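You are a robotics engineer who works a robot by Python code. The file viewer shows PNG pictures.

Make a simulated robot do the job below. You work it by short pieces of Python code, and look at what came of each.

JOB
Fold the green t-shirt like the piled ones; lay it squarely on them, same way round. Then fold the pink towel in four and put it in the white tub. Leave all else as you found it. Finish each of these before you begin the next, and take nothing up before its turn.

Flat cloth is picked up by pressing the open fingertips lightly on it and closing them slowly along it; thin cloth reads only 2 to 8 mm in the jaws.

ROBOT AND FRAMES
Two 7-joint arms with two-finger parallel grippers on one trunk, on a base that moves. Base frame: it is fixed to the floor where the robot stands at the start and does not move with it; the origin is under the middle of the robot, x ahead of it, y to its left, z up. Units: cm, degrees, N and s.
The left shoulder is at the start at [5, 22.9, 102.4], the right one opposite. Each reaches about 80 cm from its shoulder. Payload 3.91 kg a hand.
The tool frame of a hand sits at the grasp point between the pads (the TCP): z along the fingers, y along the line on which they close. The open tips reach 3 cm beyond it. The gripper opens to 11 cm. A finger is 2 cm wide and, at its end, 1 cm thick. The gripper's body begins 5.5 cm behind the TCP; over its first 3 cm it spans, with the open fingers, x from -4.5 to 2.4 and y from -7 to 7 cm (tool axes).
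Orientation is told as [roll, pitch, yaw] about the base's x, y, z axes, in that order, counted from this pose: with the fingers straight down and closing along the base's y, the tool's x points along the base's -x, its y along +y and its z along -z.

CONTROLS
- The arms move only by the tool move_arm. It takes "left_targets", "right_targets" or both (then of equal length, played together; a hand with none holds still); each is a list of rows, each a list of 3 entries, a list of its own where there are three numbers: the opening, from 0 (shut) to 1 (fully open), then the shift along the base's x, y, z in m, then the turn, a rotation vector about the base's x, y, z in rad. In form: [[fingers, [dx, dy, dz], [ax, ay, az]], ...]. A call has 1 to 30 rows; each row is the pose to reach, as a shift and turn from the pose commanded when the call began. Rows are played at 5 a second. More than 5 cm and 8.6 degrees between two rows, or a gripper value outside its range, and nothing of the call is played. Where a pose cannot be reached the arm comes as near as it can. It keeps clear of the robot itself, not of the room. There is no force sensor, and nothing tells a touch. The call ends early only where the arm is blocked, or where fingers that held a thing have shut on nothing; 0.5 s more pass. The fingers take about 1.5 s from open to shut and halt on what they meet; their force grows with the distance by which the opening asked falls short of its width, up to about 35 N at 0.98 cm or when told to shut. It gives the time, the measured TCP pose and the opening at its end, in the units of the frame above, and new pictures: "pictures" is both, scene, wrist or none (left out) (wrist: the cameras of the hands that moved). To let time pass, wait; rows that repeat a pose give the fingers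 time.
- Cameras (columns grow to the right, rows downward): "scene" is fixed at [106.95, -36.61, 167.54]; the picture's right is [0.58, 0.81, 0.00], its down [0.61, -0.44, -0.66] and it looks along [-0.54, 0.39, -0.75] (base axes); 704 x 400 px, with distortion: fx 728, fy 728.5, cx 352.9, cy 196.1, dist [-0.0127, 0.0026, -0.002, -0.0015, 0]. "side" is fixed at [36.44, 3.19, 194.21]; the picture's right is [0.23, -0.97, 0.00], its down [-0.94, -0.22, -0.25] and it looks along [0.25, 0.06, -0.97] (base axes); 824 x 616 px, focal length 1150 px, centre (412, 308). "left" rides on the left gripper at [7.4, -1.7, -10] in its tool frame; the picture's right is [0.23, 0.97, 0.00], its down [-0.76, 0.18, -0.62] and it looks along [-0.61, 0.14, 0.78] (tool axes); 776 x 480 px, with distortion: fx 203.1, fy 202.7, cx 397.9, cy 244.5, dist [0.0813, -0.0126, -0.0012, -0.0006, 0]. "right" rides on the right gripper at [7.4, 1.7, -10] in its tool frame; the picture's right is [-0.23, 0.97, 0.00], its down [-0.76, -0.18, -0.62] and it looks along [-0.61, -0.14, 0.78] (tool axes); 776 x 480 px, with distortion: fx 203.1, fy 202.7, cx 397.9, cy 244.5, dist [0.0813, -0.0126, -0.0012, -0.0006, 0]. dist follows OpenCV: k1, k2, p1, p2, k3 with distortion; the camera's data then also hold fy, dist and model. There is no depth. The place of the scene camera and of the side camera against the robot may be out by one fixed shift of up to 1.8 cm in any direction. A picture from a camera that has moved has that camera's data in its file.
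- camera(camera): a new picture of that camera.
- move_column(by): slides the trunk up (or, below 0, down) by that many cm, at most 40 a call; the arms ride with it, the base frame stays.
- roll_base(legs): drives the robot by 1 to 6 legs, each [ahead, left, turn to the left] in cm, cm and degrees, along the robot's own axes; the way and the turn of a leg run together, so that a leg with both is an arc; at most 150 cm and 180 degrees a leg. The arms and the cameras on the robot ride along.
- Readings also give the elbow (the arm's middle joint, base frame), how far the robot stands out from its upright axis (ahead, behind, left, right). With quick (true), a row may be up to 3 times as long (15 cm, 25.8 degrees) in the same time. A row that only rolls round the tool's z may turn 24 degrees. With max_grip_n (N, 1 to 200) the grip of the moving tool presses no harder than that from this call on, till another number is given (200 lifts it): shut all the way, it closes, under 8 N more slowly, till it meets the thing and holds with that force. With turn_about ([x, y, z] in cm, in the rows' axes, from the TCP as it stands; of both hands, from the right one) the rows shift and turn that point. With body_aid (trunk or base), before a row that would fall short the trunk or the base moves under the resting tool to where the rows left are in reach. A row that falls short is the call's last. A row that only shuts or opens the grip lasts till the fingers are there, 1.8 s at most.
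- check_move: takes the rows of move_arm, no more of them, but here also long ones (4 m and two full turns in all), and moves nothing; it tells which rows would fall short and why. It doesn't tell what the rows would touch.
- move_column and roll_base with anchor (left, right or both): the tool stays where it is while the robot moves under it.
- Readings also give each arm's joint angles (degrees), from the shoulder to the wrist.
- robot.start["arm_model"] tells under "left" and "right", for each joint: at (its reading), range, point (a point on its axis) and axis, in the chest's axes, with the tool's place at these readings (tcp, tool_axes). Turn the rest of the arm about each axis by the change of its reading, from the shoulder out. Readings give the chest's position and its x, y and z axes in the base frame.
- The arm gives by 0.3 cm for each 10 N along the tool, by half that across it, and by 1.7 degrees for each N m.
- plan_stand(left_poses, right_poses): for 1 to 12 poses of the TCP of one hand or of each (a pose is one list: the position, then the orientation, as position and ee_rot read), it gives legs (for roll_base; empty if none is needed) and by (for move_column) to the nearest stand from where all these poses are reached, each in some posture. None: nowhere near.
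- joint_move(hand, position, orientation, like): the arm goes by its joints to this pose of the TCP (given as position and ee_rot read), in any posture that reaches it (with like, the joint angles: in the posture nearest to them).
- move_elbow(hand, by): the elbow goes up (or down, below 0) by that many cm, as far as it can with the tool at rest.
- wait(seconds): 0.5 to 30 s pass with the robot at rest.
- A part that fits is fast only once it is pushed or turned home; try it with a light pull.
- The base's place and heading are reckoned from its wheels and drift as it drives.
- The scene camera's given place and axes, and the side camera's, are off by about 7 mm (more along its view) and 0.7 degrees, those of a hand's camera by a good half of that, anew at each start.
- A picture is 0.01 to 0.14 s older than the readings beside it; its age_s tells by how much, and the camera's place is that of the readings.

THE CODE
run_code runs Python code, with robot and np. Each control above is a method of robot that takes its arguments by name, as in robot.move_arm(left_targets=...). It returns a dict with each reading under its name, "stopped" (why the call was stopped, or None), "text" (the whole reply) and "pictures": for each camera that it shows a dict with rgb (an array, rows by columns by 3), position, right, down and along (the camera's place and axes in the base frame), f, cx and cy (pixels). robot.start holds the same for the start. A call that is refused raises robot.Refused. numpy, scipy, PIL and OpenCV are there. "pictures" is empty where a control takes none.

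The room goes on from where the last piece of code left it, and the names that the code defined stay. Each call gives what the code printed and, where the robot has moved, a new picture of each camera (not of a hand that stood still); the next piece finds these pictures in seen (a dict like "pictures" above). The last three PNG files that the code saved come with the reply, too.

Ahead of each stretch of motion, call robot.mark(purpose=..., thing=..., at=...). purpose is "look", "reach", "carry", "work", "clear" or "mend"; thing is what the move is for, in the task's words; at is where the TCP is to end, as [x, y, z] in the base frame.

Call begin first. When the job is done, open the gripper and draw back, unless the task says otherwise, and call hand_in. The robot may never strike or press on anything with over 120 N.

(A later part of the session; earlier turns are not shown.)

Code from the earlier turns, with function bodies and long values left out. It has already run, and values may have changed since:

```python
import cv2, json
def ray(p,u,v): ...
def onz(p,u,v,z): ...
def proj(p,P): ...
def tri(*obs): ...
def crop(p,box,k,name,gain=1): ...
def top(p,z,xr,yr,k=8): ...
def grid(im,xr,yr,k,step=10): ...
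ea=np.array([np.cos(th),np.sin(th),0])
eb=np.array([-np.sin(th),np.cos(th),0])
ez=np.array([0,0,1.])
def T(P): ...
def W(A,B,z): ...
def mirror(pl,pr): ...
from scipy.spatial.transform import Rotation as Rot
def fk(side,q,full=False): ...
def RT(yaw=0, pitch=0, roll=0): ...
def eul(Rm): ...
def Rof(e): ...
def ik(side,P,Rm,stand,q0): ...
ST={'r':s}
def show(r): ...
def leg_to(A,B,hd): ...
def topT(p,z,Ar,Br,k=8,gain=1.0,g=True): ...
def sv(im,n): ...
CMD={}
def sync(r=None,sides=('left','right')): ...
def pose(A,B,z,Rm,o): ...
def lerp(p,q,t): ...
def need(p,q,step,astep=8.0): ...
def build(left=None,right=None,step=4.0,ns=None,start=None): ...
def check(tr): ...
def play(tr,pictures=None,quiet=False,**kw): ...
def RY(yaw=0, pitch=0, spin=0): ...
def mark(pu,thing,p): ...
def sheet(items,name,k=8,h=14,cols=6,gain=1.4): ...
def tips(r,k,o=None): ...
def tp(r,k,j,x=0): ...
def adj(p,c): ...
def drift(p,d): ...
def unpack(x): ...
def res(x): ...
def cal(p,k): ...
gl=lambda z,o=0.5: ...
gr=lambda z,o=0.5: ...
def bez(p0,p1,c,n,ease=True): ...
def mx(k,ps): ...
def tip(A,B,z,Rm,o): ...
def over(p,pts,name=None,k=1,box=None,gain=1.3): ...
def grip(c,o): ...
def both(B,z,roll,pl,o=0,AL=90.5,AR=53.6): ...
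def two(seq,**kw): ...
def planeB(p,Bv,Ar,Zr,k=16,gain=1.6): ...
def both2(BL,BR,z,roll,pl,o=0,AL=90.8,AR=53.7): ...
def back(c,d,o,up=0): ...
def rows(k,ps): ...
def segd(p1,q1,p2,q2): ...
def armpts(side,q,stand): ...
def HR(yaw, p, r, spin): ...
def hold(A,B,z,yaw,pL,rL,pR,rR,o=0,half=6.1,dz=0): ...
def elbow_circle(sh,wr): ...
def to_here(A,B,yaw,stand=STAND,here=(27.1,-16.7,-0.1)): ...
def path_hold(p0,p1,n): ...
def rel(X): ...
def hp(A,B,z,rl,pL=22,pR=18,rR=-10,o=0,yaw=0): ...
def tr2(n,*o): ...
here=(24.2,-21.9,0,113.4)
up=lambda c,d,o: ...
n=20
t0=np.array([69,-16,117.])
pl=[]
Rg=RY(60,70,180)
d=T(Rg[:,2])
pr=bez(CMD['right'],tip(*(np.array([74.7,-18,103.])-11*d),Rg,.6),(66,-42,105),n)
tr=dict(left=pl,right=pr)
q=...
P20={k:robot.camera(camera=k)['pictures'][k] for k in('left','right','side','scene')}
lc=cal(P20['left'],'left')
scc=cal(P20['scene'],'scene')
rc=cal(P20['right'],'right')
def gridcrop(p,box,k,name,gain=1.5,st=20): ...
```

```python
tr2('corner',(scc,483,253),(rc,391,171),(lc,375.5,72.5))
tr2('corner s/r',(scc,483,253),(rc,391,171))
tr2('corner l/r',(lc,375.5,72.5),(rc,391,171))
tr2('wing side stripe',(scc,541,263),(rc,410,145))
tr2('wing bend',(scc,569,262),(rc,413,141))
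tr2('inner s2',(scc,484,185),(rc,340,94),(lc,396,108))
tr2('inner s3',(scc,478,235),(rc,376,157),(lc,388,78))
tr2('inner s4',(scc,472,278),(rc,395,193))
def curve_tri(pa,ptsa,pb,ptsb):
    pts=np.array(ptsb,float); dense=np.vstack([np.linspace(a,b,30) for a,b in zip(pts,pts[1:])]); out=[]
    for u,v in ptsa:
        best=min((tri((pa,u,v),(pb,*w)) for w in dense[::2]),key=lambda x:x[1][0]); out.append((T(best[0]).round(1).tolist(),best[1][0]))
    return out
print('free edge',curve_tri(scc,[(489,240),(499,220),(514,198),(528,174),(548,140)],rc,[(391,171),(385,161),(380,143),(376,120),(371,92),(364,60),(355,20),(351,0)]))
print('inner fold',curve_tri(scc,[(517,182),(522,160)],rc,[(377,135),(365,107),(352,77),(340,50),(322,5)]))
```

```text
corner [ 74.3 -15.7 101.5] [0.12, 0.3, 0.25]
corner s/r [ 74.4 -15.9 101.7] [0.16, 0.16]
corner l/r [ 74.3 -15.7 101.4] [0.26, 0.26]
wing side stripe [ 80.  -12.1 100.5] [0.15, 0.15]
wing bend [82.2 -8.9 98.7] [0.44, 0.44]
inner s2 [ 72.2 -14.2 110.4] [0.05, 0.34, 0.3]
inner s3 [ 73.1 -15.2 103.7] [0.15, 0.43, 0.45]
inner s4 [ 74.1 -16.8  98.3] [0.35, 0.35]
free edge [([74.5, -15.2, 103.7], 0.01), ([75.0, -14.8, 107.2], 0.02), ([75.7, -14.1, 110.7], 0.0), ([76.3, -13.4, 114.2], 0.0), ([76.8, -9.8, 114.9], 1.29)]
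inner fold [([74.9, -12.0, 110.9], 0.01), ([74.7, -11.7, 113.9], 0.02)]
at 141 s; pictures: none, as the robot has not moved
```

```python
hv=np.array([.81,.59,0]); nv=np.array([-.59,.81,0])
def hn(h,n,z): p=h*hv+n*nv; return (p[0]/(hv@hv),p[1]/(hv@hv),z)
Rg=RY(40,76,180)
pre=tip(*hn(47.3,-57.3,111),Rg,.24); ins=tip(*hn(55.2,-56.9,109.3),Rg,.24); low=tip(*hn(53.9,-57.0,103.2),Rg,.24)
tr=build(right=[pre],step=1.6)
fut=build(right=[ins,low],step=2,start=dict(right=pre))
check(dict(right=tr['right']+fut['right']))
q=np.array(ST['r']['right_joint angles'])
for p in (tr['right']+fut['right'])[::2]: q,e,el=ik('right',W(*p[0]),p[1],here,q); print(round(e,1),el.round(0),q.round(0))
```

```text
16 rows; every row is in reach
0.0 [ 46. -71. 116.] [  98.   60.  -96.  130. -122.   21.   38.]
0.0 [ 49. -69. 114.] [  91.   54.  -87.  131. -139.   33.   55.]
0.0 [ 52. -66. 113.] [  88.   46.  -83.  132. -149.   45.   65.]
0.0 [ 55. -62. 113.] [  88.   37.  -81.  130. -155.   57.   72.]
0.0 [ 56. -60. 112.] [  87.   33.  -82.  124. -156.   54.   71.]
0.0 [ 57. -58. 112.] [  86.   29.  -83.  117. -157.   52.   70.]
0.0 [ 58. -57. 111.] [  84.   27.  -84.  114. -161.   50.   71.]
0.5 [ 53. -53.  95.] [  51.   18.  -54.  115. -161.   57.   36.]
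at 141 s; pictures: scene, side
```

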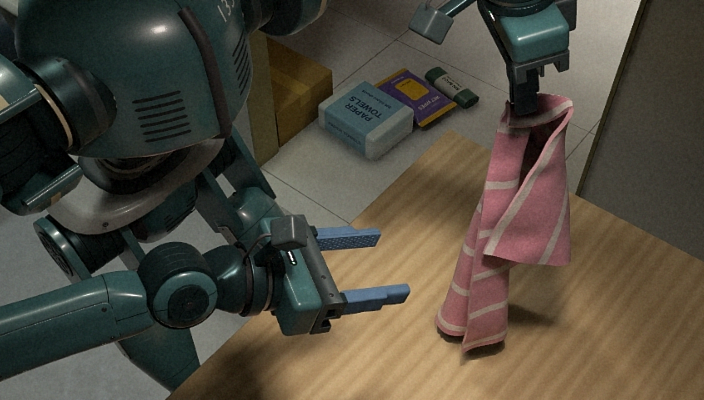

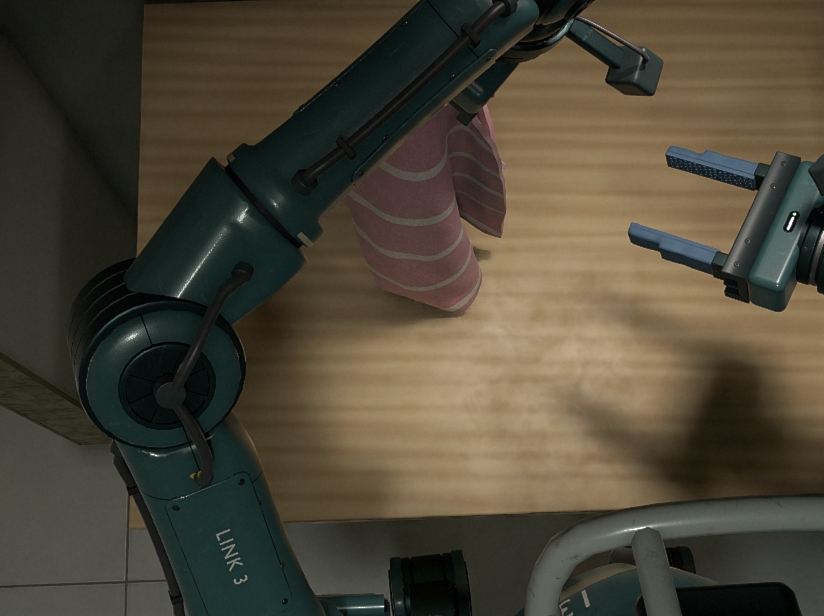

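```python
Rg=RY(44,70,180)
pre=tip(*hn(47.3,-57.6,111.5),Rg,.24)
tr=build(right=[pre],step=1.6)
r=play(tr,'wrist')
P21={k:robot.camera(camera=k)['pictures'][k] for k in('left','right','scene')}
lc=cal(P21['left'],'left'); scc=cal(P21['scene'],'scene'); rc=cal(P21['right'],'right')
gridcrop(scc,(400,85,590,300),4.4,'a.png',1.5); gridcrop(rc,(280,20,500,290),3.8,'b.png',1.4); gridcrop(lc,(320,0,460,260),4,'c.png',1.7)
```

```text
left T [ 72.6 -11.4 123. ] rot [0.2, -11.9, 64.7] open 0.42 q [135.8, 15.5, -109.5, 70.2, 120.8, -102.8, 98.2] el [ 51.   7. 135.]
right T [ 70.  -20.7 112.6] rot [-0.3, 69.8, -121.6] open 2.62 q [97.8, 38.7, -85.9, 126.4, -139.4, 49.7, 66.6] el [ 54. -63. 117.]
t 142.6 base [ 24.2 -21.8] -0.0 chest z 113.34 stopped None
err {'right': [-0.01, -0.02, 0.03]}
at 143 s; pictures: scene, right, side, a.png, b.png, c.png
```

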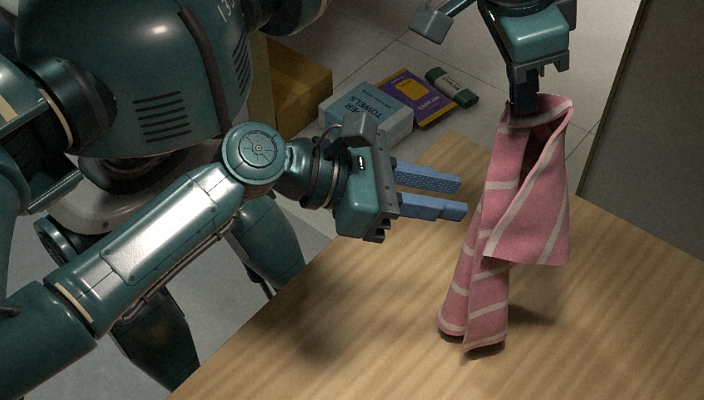

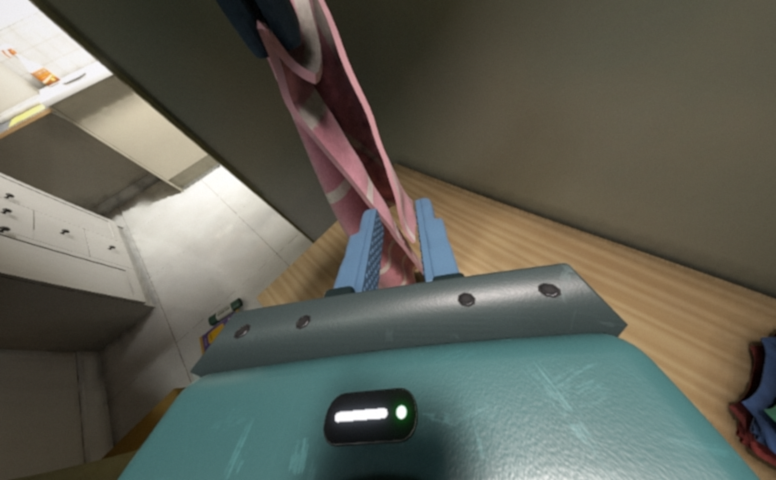

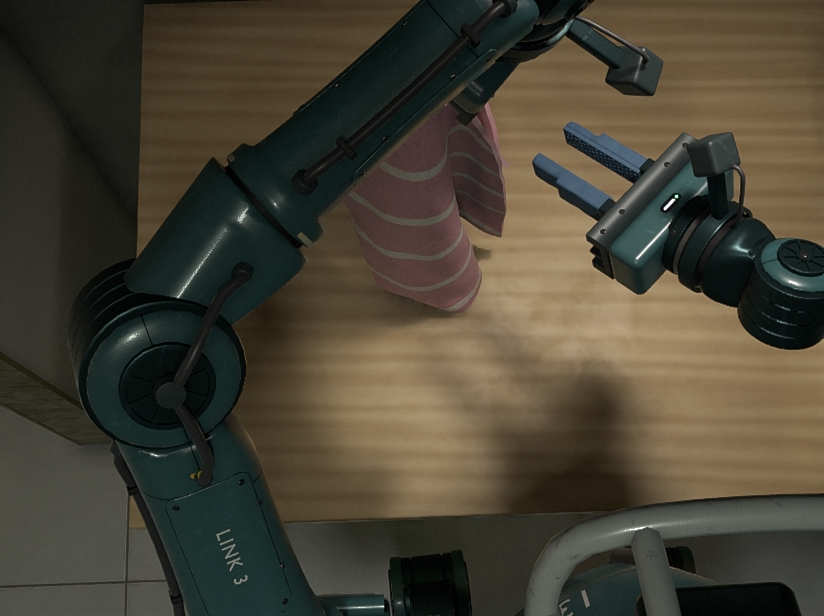

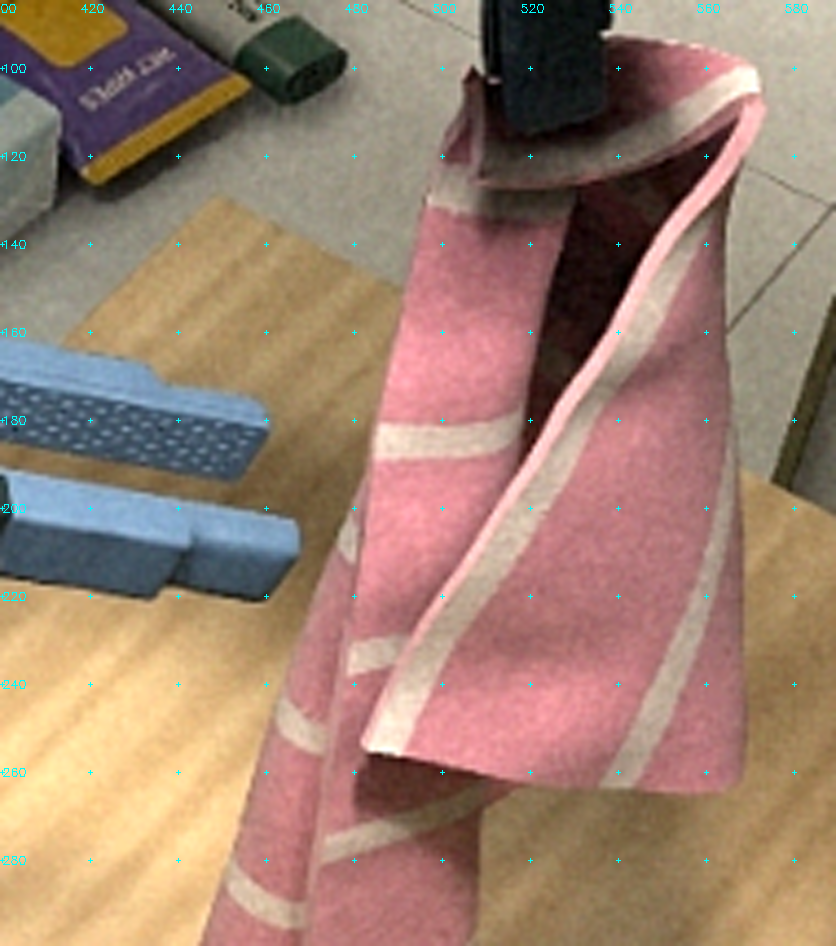

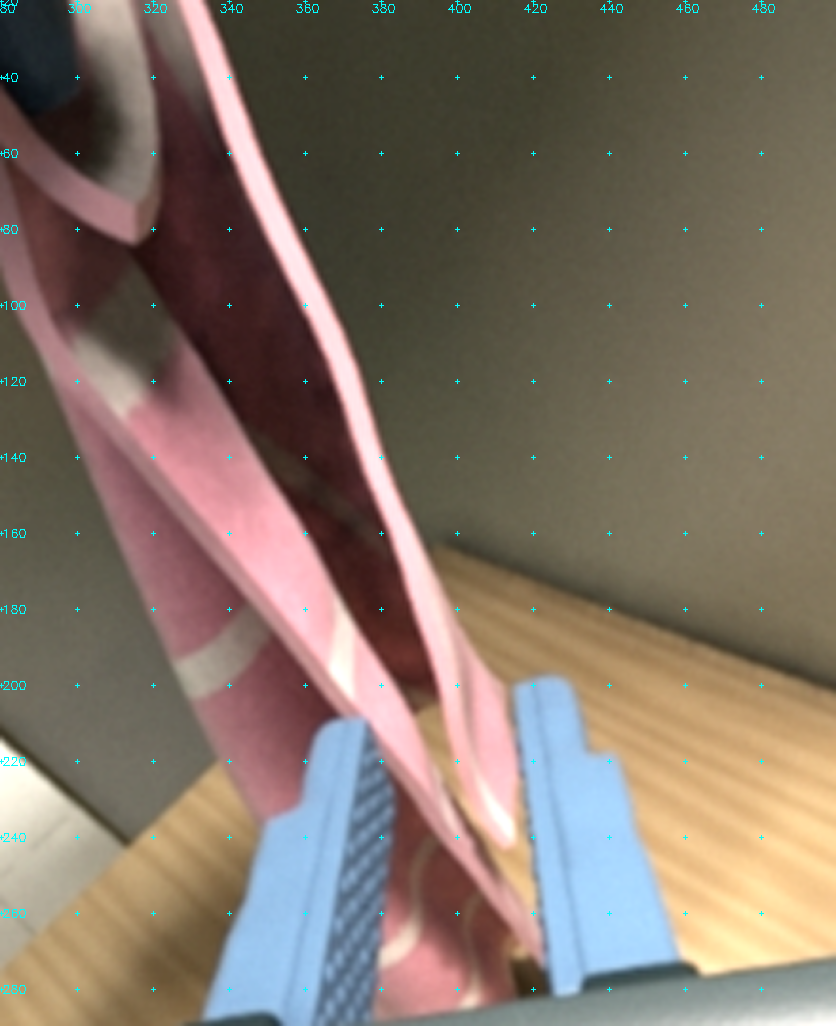

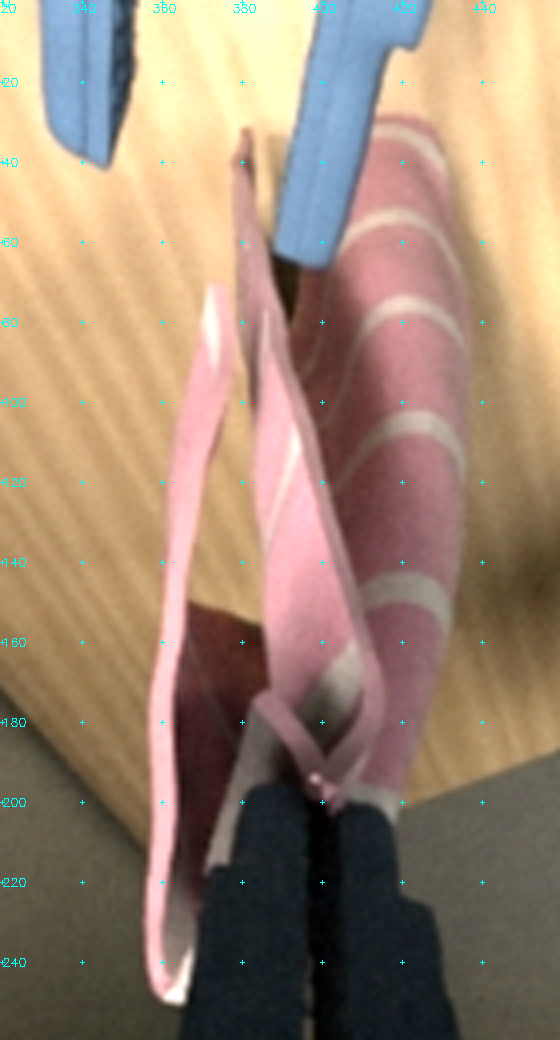

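```python
def HN(X): p=T(X); return np.array([p@hv,p@nv,p[2]]).round(2)
print('near finger tip',HN(onz(lc,395,65,112.3)),'far',HN(onz(lc,340,39,112.3)))
for j in(0,1): print('told',HN(np.array(r['right_position'])+Rof(r['right_ee_rot'])@np.array([.9,(1,-1)[j]*1.8,3])))
for n_,o in dict(corner=[(scc,482,255),(rc,414,242),(lc,374,71)],s2=[(scc,484,185),(rc,368,201),(lc,397,108)],s3=[(scc,478,235),(rc,399,240),(lc,387,78)]).items():
    X,e=tri(*o); print(n_,HN(X),e,'left only',HN(onz(lc,*o[2][1:],X[2])))
fe=curve_tri(scc,[(489,240),(499,220),(514,198),(528,174)],rc,[(414,242),(404,230),(399,210),(395,187),(386,160),(377,135),(368,110),(352,75)])
for p,e in fe:
    uv=proj(lc,W(*p))[0]; print(HN(W(*p)),e,uv.round(0))
```

```text
near finger tip [ 47.16 -55.17 112.3 ] far [ 47.73 -58.89 112.3 ]
told [ 47.82 -59.37 112.37]
told [ 47.34 -55.79 112.37]
corner [ 50.78 -56.97 101.82] [0.01, 0.42, 0.41] left only [ 50.6  -56.59 101.82]
s2 [ 50.08 -54.1  110.47] [0.03, 0.4, 0.41] left only [ 49.87 -53.74 110.47]
s3 [ 50.21 -55.45 103.49] [0.03, 0.38, 0.35] left only [ 50.08 -55.12 103.49]
[ 51.34 -56.49 104.  ] 0.0 [370.  85.]
[ 51.92 -56.54 107.6 ] 0.01 [364. 103.]
[ 52.98 -56.44 111.1 ] 0.0 [356. 130.]
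[ 53.92 -56.01 114.4 ] 0.01 [352. 159.]
at 143 s; pictures: none, as the robot has not moved
```

```python
tr=build(right=[tip(*hn(50,-57.25,111),Rg,.24),tip(*hn(55.3,-57.0,109.6),Rg,.24),tip(*hn(53.9,-57.2,103.3),Rg,.24)],step=1.1)
rr=robot.check_move(right_targets=rows('right',tr['right'])); print(rr['text'])
if 'every row is in reach' in rr['text']:
    r=play(tr)
    P22={k:robot.camera(camera=k)['pictures'][k] for k in('left','right','scene')}
    crop(P22['scene'],(400,140,600,330),5,'a.png',1.5); crop(P22['right'],(280,60,500,290),4.2,'b.png',1.4); crop(P22['left'],(320,0,460,200),5,'c.png',1.7)
```

```text
every row is in reach
left T [ 72.6 -11.4 122.9] rot [0.2, -11.9, 64.7] open 0.42 q [135.8, 15.5, -109.5, 70.1, 120.9, -102.8, 98.2] el [ 51.   7. 135.]
right T [ 75.  -16.4 104.4] rot [0.2, 69.8, -121.2] open 2.62 q [85.7, 29.3, -89.7, 113.2, -154.7, 44.1, 68.0] el [ 57. -58. 111.]
t 146.1 base [ 24.2 -21.8] -0.0 chest z 113.3 stopped None
err {'right': [-0.07, 0.02, 0.03]}
at 148 s; pictures: scene, right, side, a.png, b.png, c.png
```

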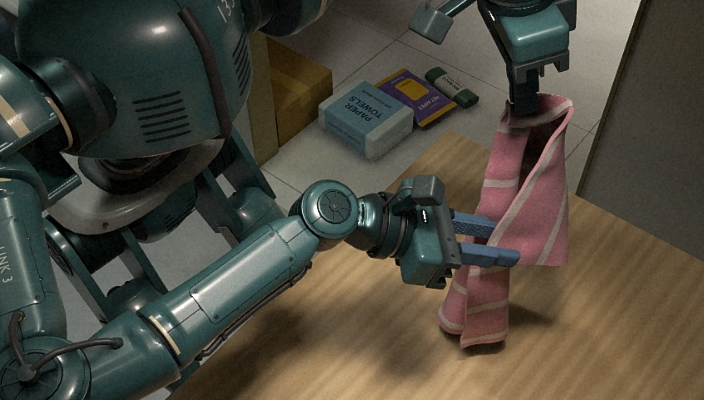

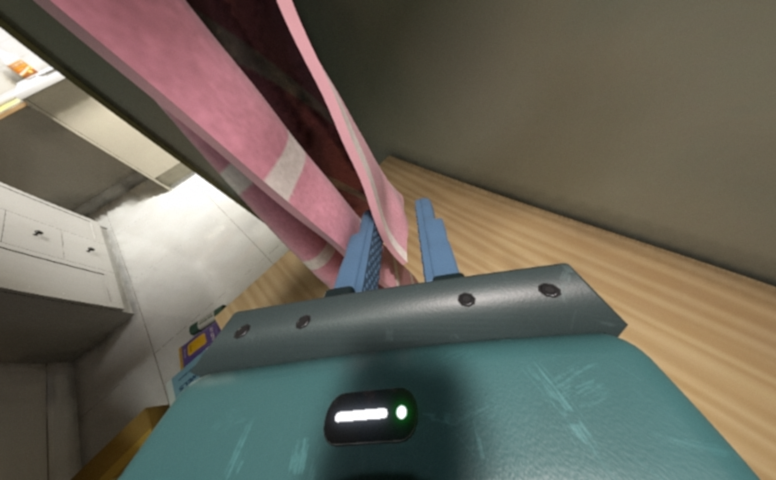

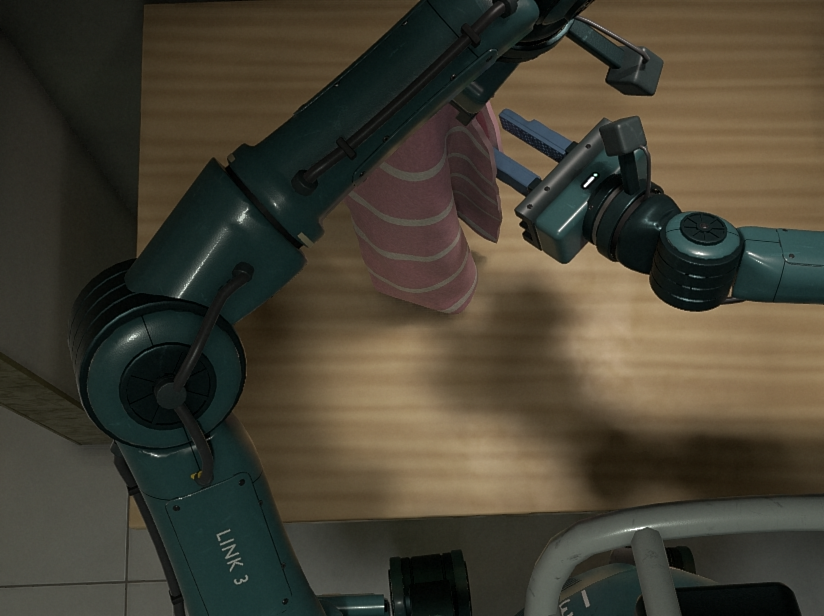

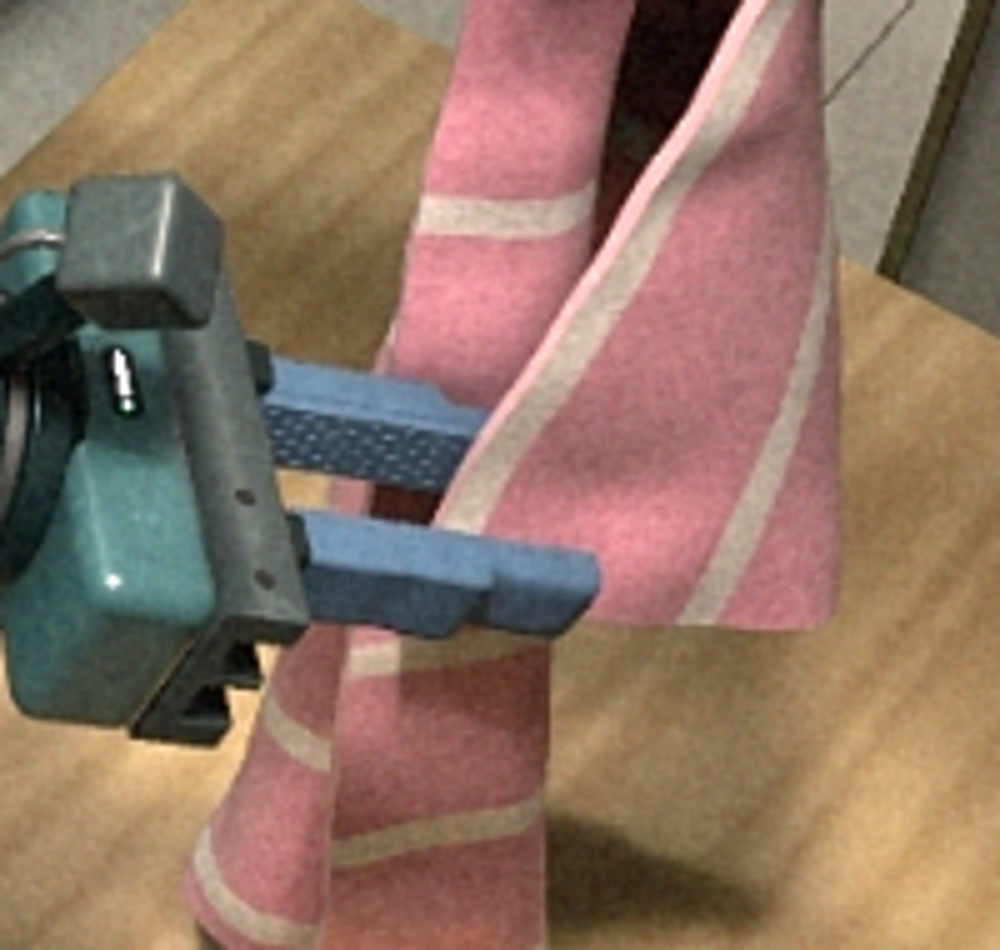

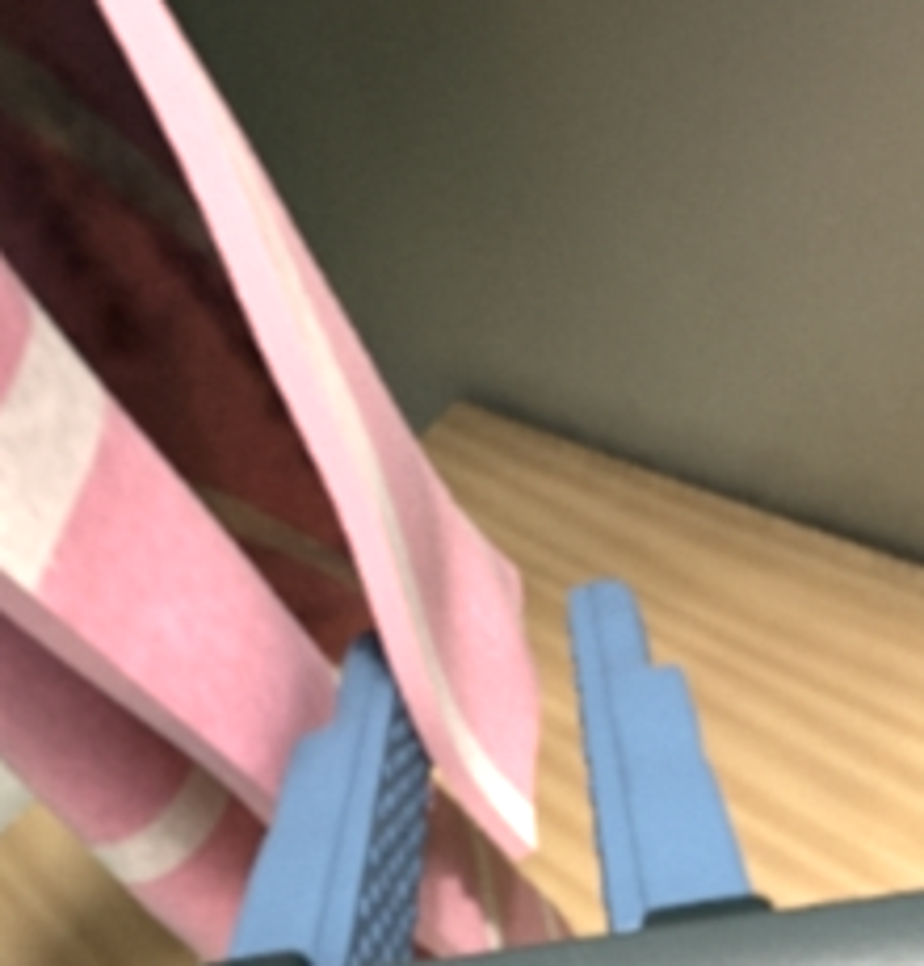

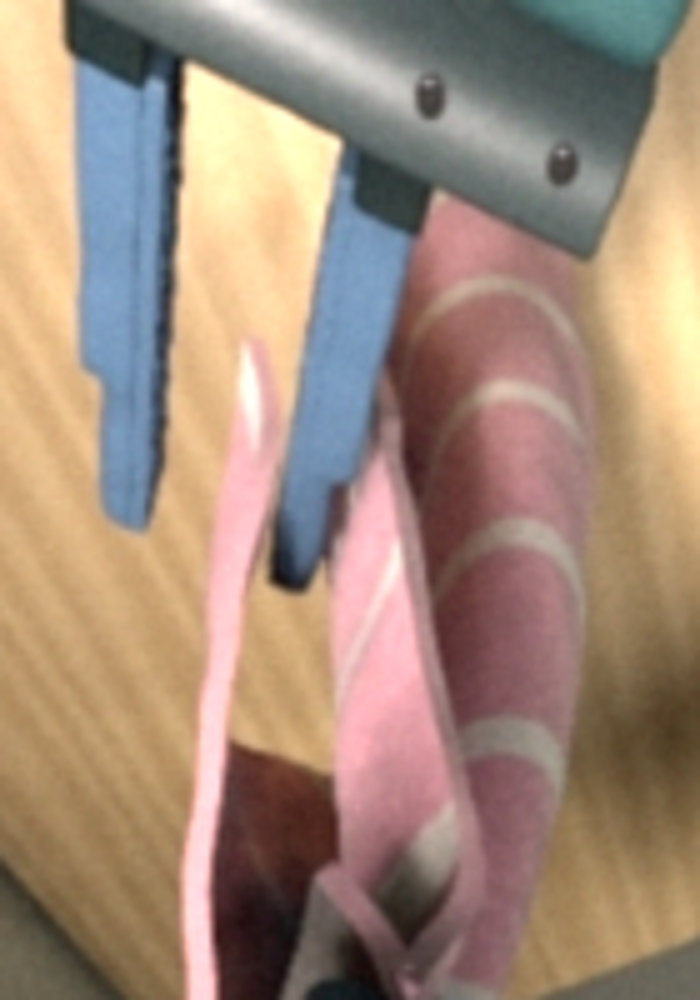

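```python
mark('work','pink towel',(62,-33,123))
r=play(build(right=[grip(CMD['right'],0)],ns=[1]))
tl0=np.array([73,-11,120.]); c=CMD['right']; rel0=c[0]+3*T(c[1][:,2])-tl0
az0=np.degrees(np.arctan2(rel0[1],rel0[0])); d0=np.linalg.norm(rel0); el0=np.degrees(np.arcsin(rel0[2]/d0)); print(az0,el0,d0)
pl=[];pr=[];n=24
for j in range(1,n+1):
    t=j/n; t=.6*t+.4*t*t*(3-2*t)
    tl=tl0+(np.array([63,-11,120.])-tl0)*t
    az=np.radians(az0+(-90-az0)*min(1,1.5*t)); el=np.radians(el0*(1-t)); d=d0+(22-d0)*t**2
    pl.append(tip(*tl,RY(50-140*t,12,0),0))
    pr.append(tip(*(tl+d*np.array([np.cos(el)*np.cos(az),np.cos(el)*np.sin(az),np.sin(el)])),RY(44+46*t,70-54*t,180),0))
tr=dict(left=pl,right=pr); print(mx('left',pl),mx('right',pr)); check(tr)
q=np.array(ST['r']['right_joint angles'])
for p in pr[3::4]: q,e,el=ik('right',W(*p[0]),p[1],here,q); print(round(e,1),el.round(0),q.round(0))
```

```text
left T [ 72.6 -11.4 122.9] rot [0.2, -11.9, 64.7] open 0.42 q [135.8, 15.5, -109.5, 70.1, 120.9, -102.8, 98.2] el [ 51.   7. 135.]
right T [ 75.  -16.4 104.4] rot [0.2, 70.2, -121.1] open 0.32 q [85.3, 29.3, -89.5, 113.3, -155.5, 44.1, 68.2] el [ 57. -58. 111.]
t 148.6 base [ 24.2 -21.8] -0.0 chest z 113.29 stopped None
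err {'right': [-0.08, 0.03, 0.04]}
-40.36015571525765 -72.20966925461128 17.53868282795415
(np.float64(0.49), np.float64(7.0)) (np.float64(1.91), np.float64(3.5))
24 rows; every row is in reach
0.0 [ 56. -61. 116.] [  96.   35.  -95.  112. -131.   35.   52.]
0.0 [ 54. -64. 117.] [ 98.  41. -89. 111. -97.  42.  18.]
0.0 [ 52. -66. 118.] [102.  45. -82. 110. -76.  59.  -1.]
0.0 [ 51. -66. 121.] [108.  47. -78. 109. -64.  77.  -8.]
0.0 [ 51. -64. 124.] [114.  42. -77. 101. -58.  92. -16.]
0.0 [ 51. -62. 126.] [119.  38. -76.  95. -55. 103. -21.]
at 149 s; pictures: scene, right, side
```

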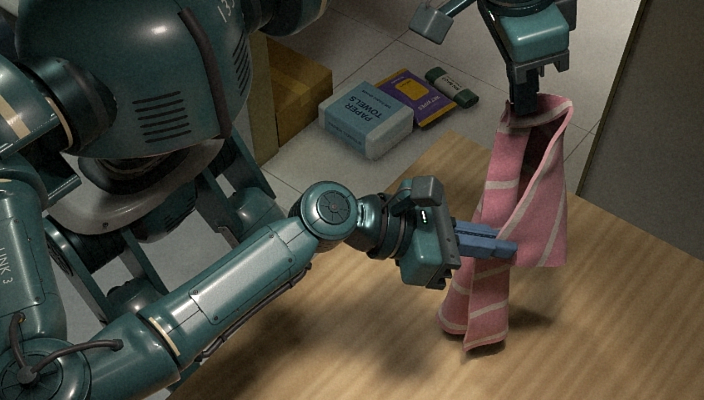

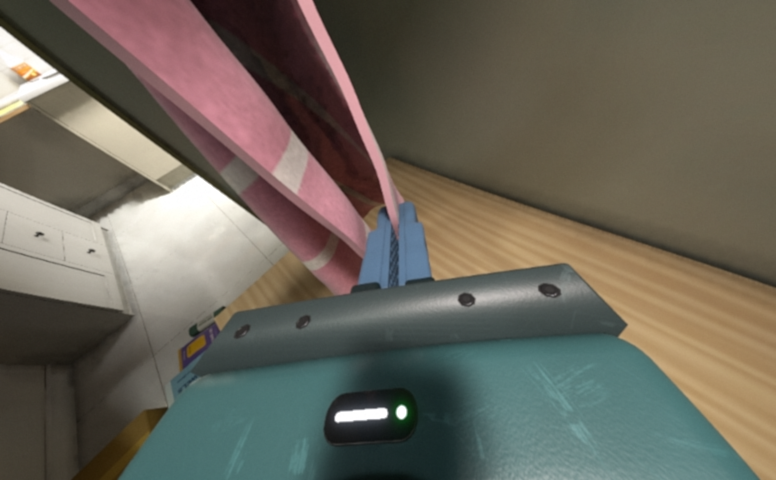

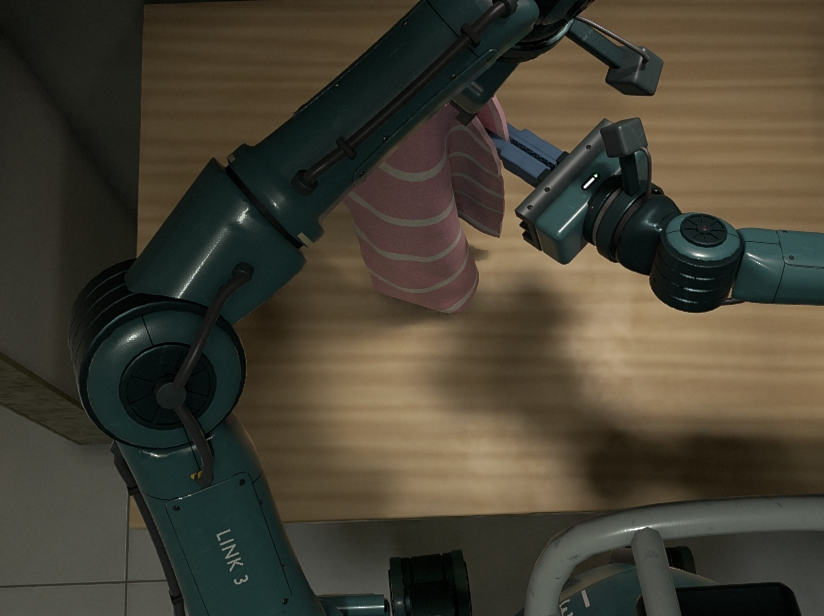

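```python
r=play(tr)
P23={k:robot.camera(camera=k)['pictures'][k] for k in('left','right','scene','side')}
def planeA(p,Av,Br,Zr,k=16,gain=1.6):
    Bs=np.arange(Br[1],Br[0],-1/k); Zs=np.arange(Zr[1],Zr[0],-1/k); Z,B=np.meshgrid(Zs,Bs,indexing='ij')
    Pw=Av*ea+B.ravel()[:,None]*eb+Z.ravel()[:,None]*ez
    uv=proj(p,Pw).reshape(B.shape+(2,)).astype(np.float32)
    im=np.clip(cv2.remap(p['rgb'],uv[...,0],uv[...,1],cv2.INTER_CUBIC)*float(gain),0,255).astype(np.uint8)
    for z in range(int(Zr[0]),int(Zr[1])+1,5):
        cv2.putText(im,str(z),(2,int((Zr[1]-z)*k)+4),0,.4,(0,255,255),1)
        for b in range(int(Br[0]),int(Br[1])+1,5): cv2.drawMarker(im,(int((Br[1]-b)*k),int((Zr[1]-z)*k)),(0,255,255),cv2.MARKER_CROSS,5,1)
    for b in range(int(Br[0]),int(Br[1])+1,5): cv2.putText(im,str(b),(int((Br[1]-b)*k)-6,12),0,.4,(0,255,255),1)
    return im
sv(np.hstack([planeA(cal(P23[k],k),63,(-45,0),(70,130),15,g) for k,g in(('scene',1.4),('side',1.8))]),'a.png')
```

```text
left T [ 63.  -10.3 122.9] rot [0.1, -11.9, -75.4] open 0.35 q [122.5, 35.8, -80.1, 93.1, 125.5, -104.4, -22.0] el [ 51.  17. 128.]
right T [ 63.  -33.8 122.9] rot [-0.1, 16.1, -75.2] open 0.32 q [128.8, 38.7, -89.3, 94.5, -48.7, 96.8, -25.5] el [ 49. -63. 129.]
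t 154.7 base [ 24.2 -21.8] -0.0 chest z 113.33 stopped None
err {'left': [0.04, 0.09, -0.0], 'right': [-0.01, 0.08, -0.0]}
at 157 s; pictures: scene, right, left, side, a.png
```

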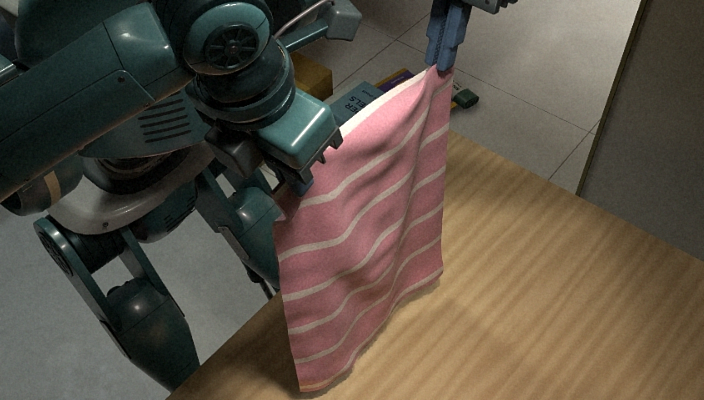

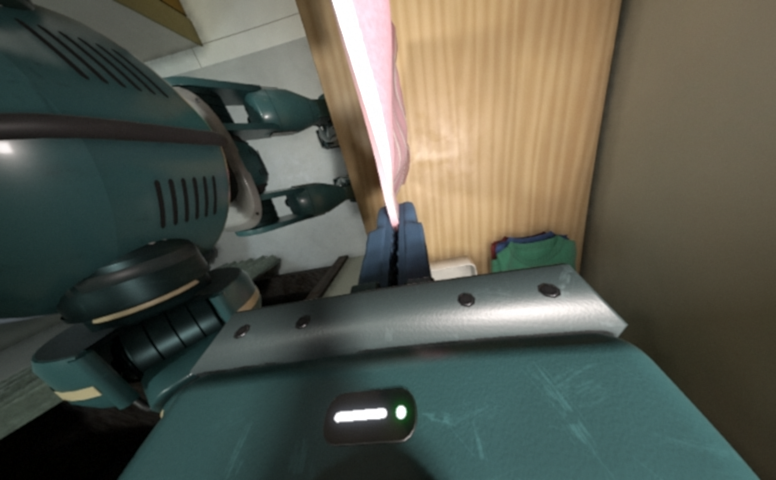

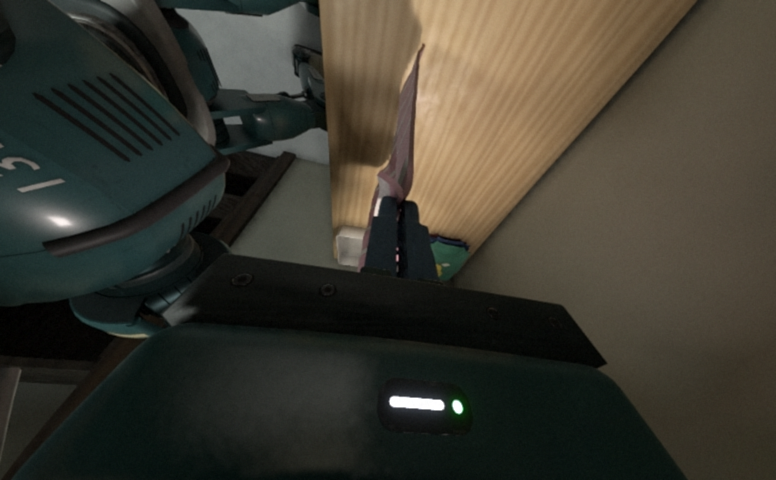

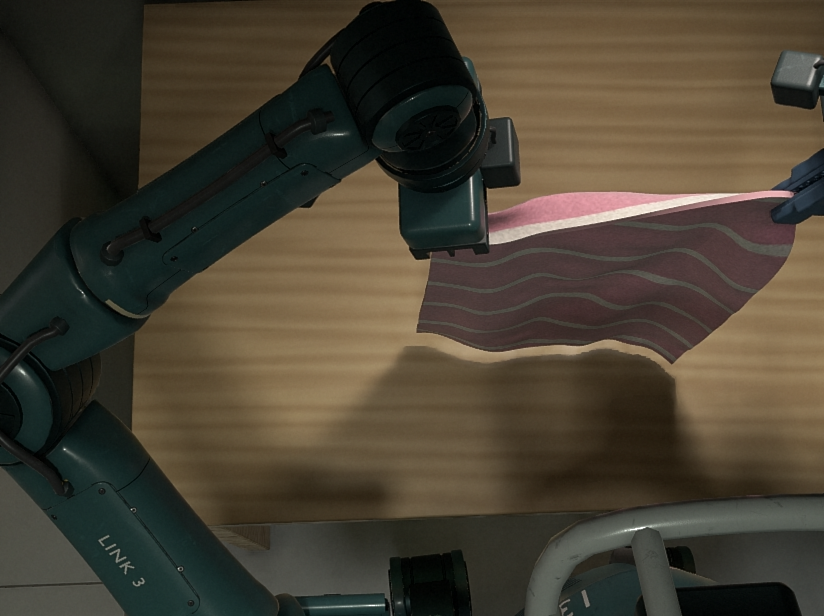

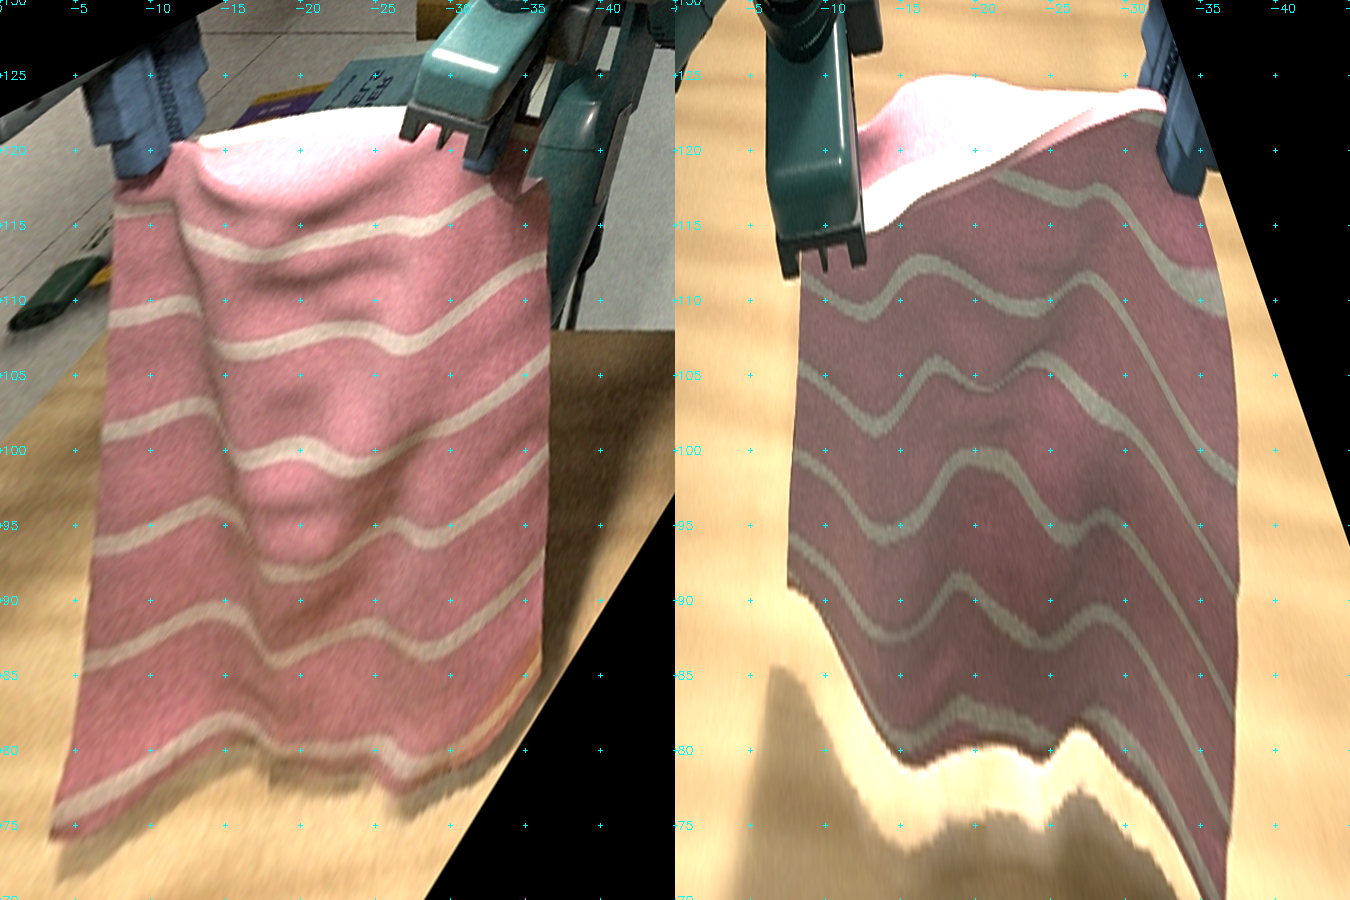

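```python
sdc=cal(P23['side'],'side'); lc=cal(P23['left'],'left'); scc=cal(P23['scene'],'scene'); rc=cal(P23['right'],'right')
crop(P23['left'],(345,150,455,250),8,'a.png',2.2); crop(P23['scene'],(400,20,480,150),7,'b.png',1.6); crop(P23['scene'],(250,150,350,280),7,'c.png',1.8)
tr2('bottom left',(sdc,417,332),(scc,441,276),(lc,423,44))
tr2('bottom right',(sdc,673,362),(scc,301,392))
tr2('stripe1 L',(sdc,432,252),(scc,451,96))
print(robot.camera(camera='left')['text'][:200])
```

```text
bottom left [65.1 -7.4 79.6] [0.09, 0.02, 0.08]
bottom right [ 61. -34.  79.] [0.04, 0.04]
stripe1 L [ 63.1  -8.2 113.8] [0.35, 0.35]
taken
at 157 s; pictures: a.png, b.png, c.png
```

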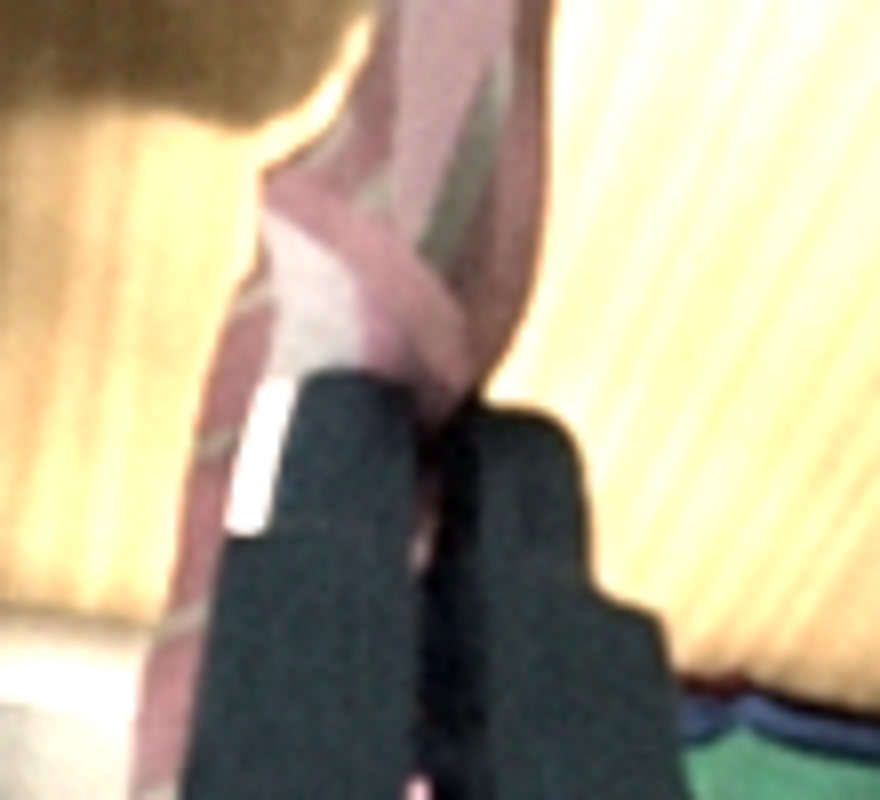

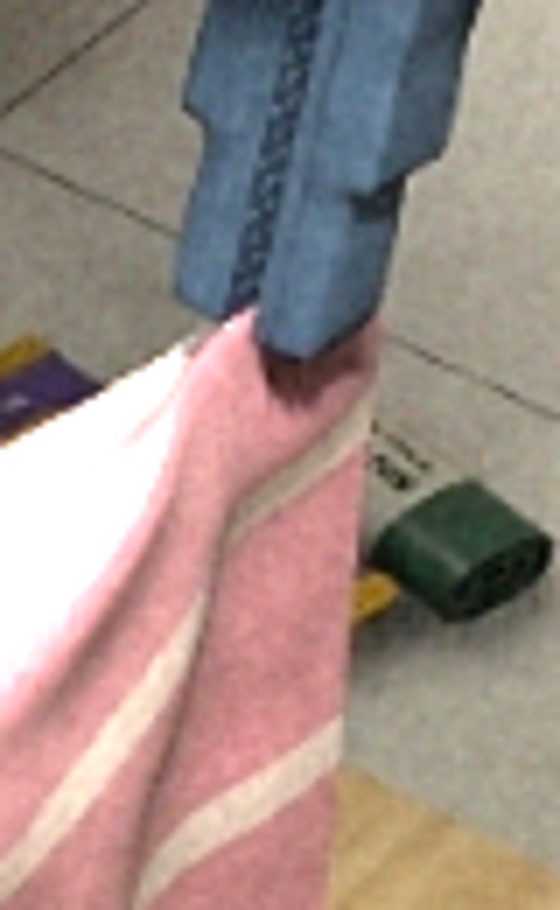

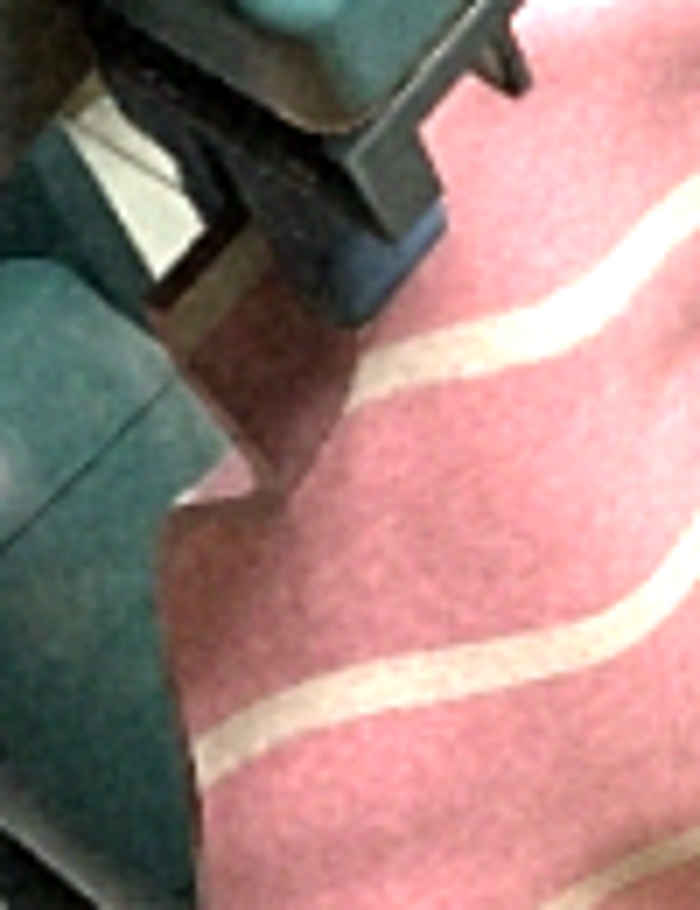

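```python
def tw(A,z,BL=-11,BR=-33,rl=-12,rr_=16,pl_=0,pr_=0,ol=0,or_=0,dA=0,dz=0):
    Ry=lambda p: Rot.from_rotvec(-np.radians(p)*eb).as_matrix()
    return tip(A,BL,z,Ry(pl_)@RT(-90,0,rl),ol),tip(A+dA,BR,z+dz,Ry(pr_)@RT(-90,0,rr_),or_)
tr=two([tw(58,119,rr_=14,pl_=3,pr_=3),tw(57.5,117.6,rr_=12,pl_=3,pr_=3),tw(60.5,115.5,rr_=10,pl_=4,pr_=4),tw(80.8,95.6,BR=-33.8,rr_=-2,pl_=10,pr_=10)],step=[1.5,1,1.4,1.9])
rr=robot.check_move(**{k+'_targets':rows(k,tr[k]) for k in tr}); print(len(tr['left']),rr['text'])
if 'every row is in reach' in rr['text']:
    mark('work','pink towel',tr['right'][-1][0])
    r=play(tr)
    P24={k:robot.camera(camera=k)['pictures'][k] for k in('left','right','scene','side')}
    sv(np.hstack([topT(cal(P24[k],k),76.5,(45,95),(-45,0),16,g) for k,g in(('scene',1.4),('side',1.7))]),'a.png')
```

```text
24 every row is in reach
left T [ 80.3 -10.3  98.5] rot [10.2, -11.8, -77.2] open 0.35 q [96.7, 31.4, -94.1, 81.6, 96.0, -74.7, -41.2] el [ 56.  15. 117.]
right T [ 80.3 -33.7  98.6] rot [9.8, -1.8, -75.2] open 0.32 q [106.9, 23.0, -109.3, 78.9, -81.3, 76.7, -36.3] el [ 57. -55. 121.]
t 162.4 base [ 24.2 -21.8] -0.0 chest z 113.41 stopped None
err {'left': [-0.02, 0.07, 0.01], 'right': [0.03, 0.01, 0.01]}
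at 164 s; pictures: scene, right, left, side, a.png
```

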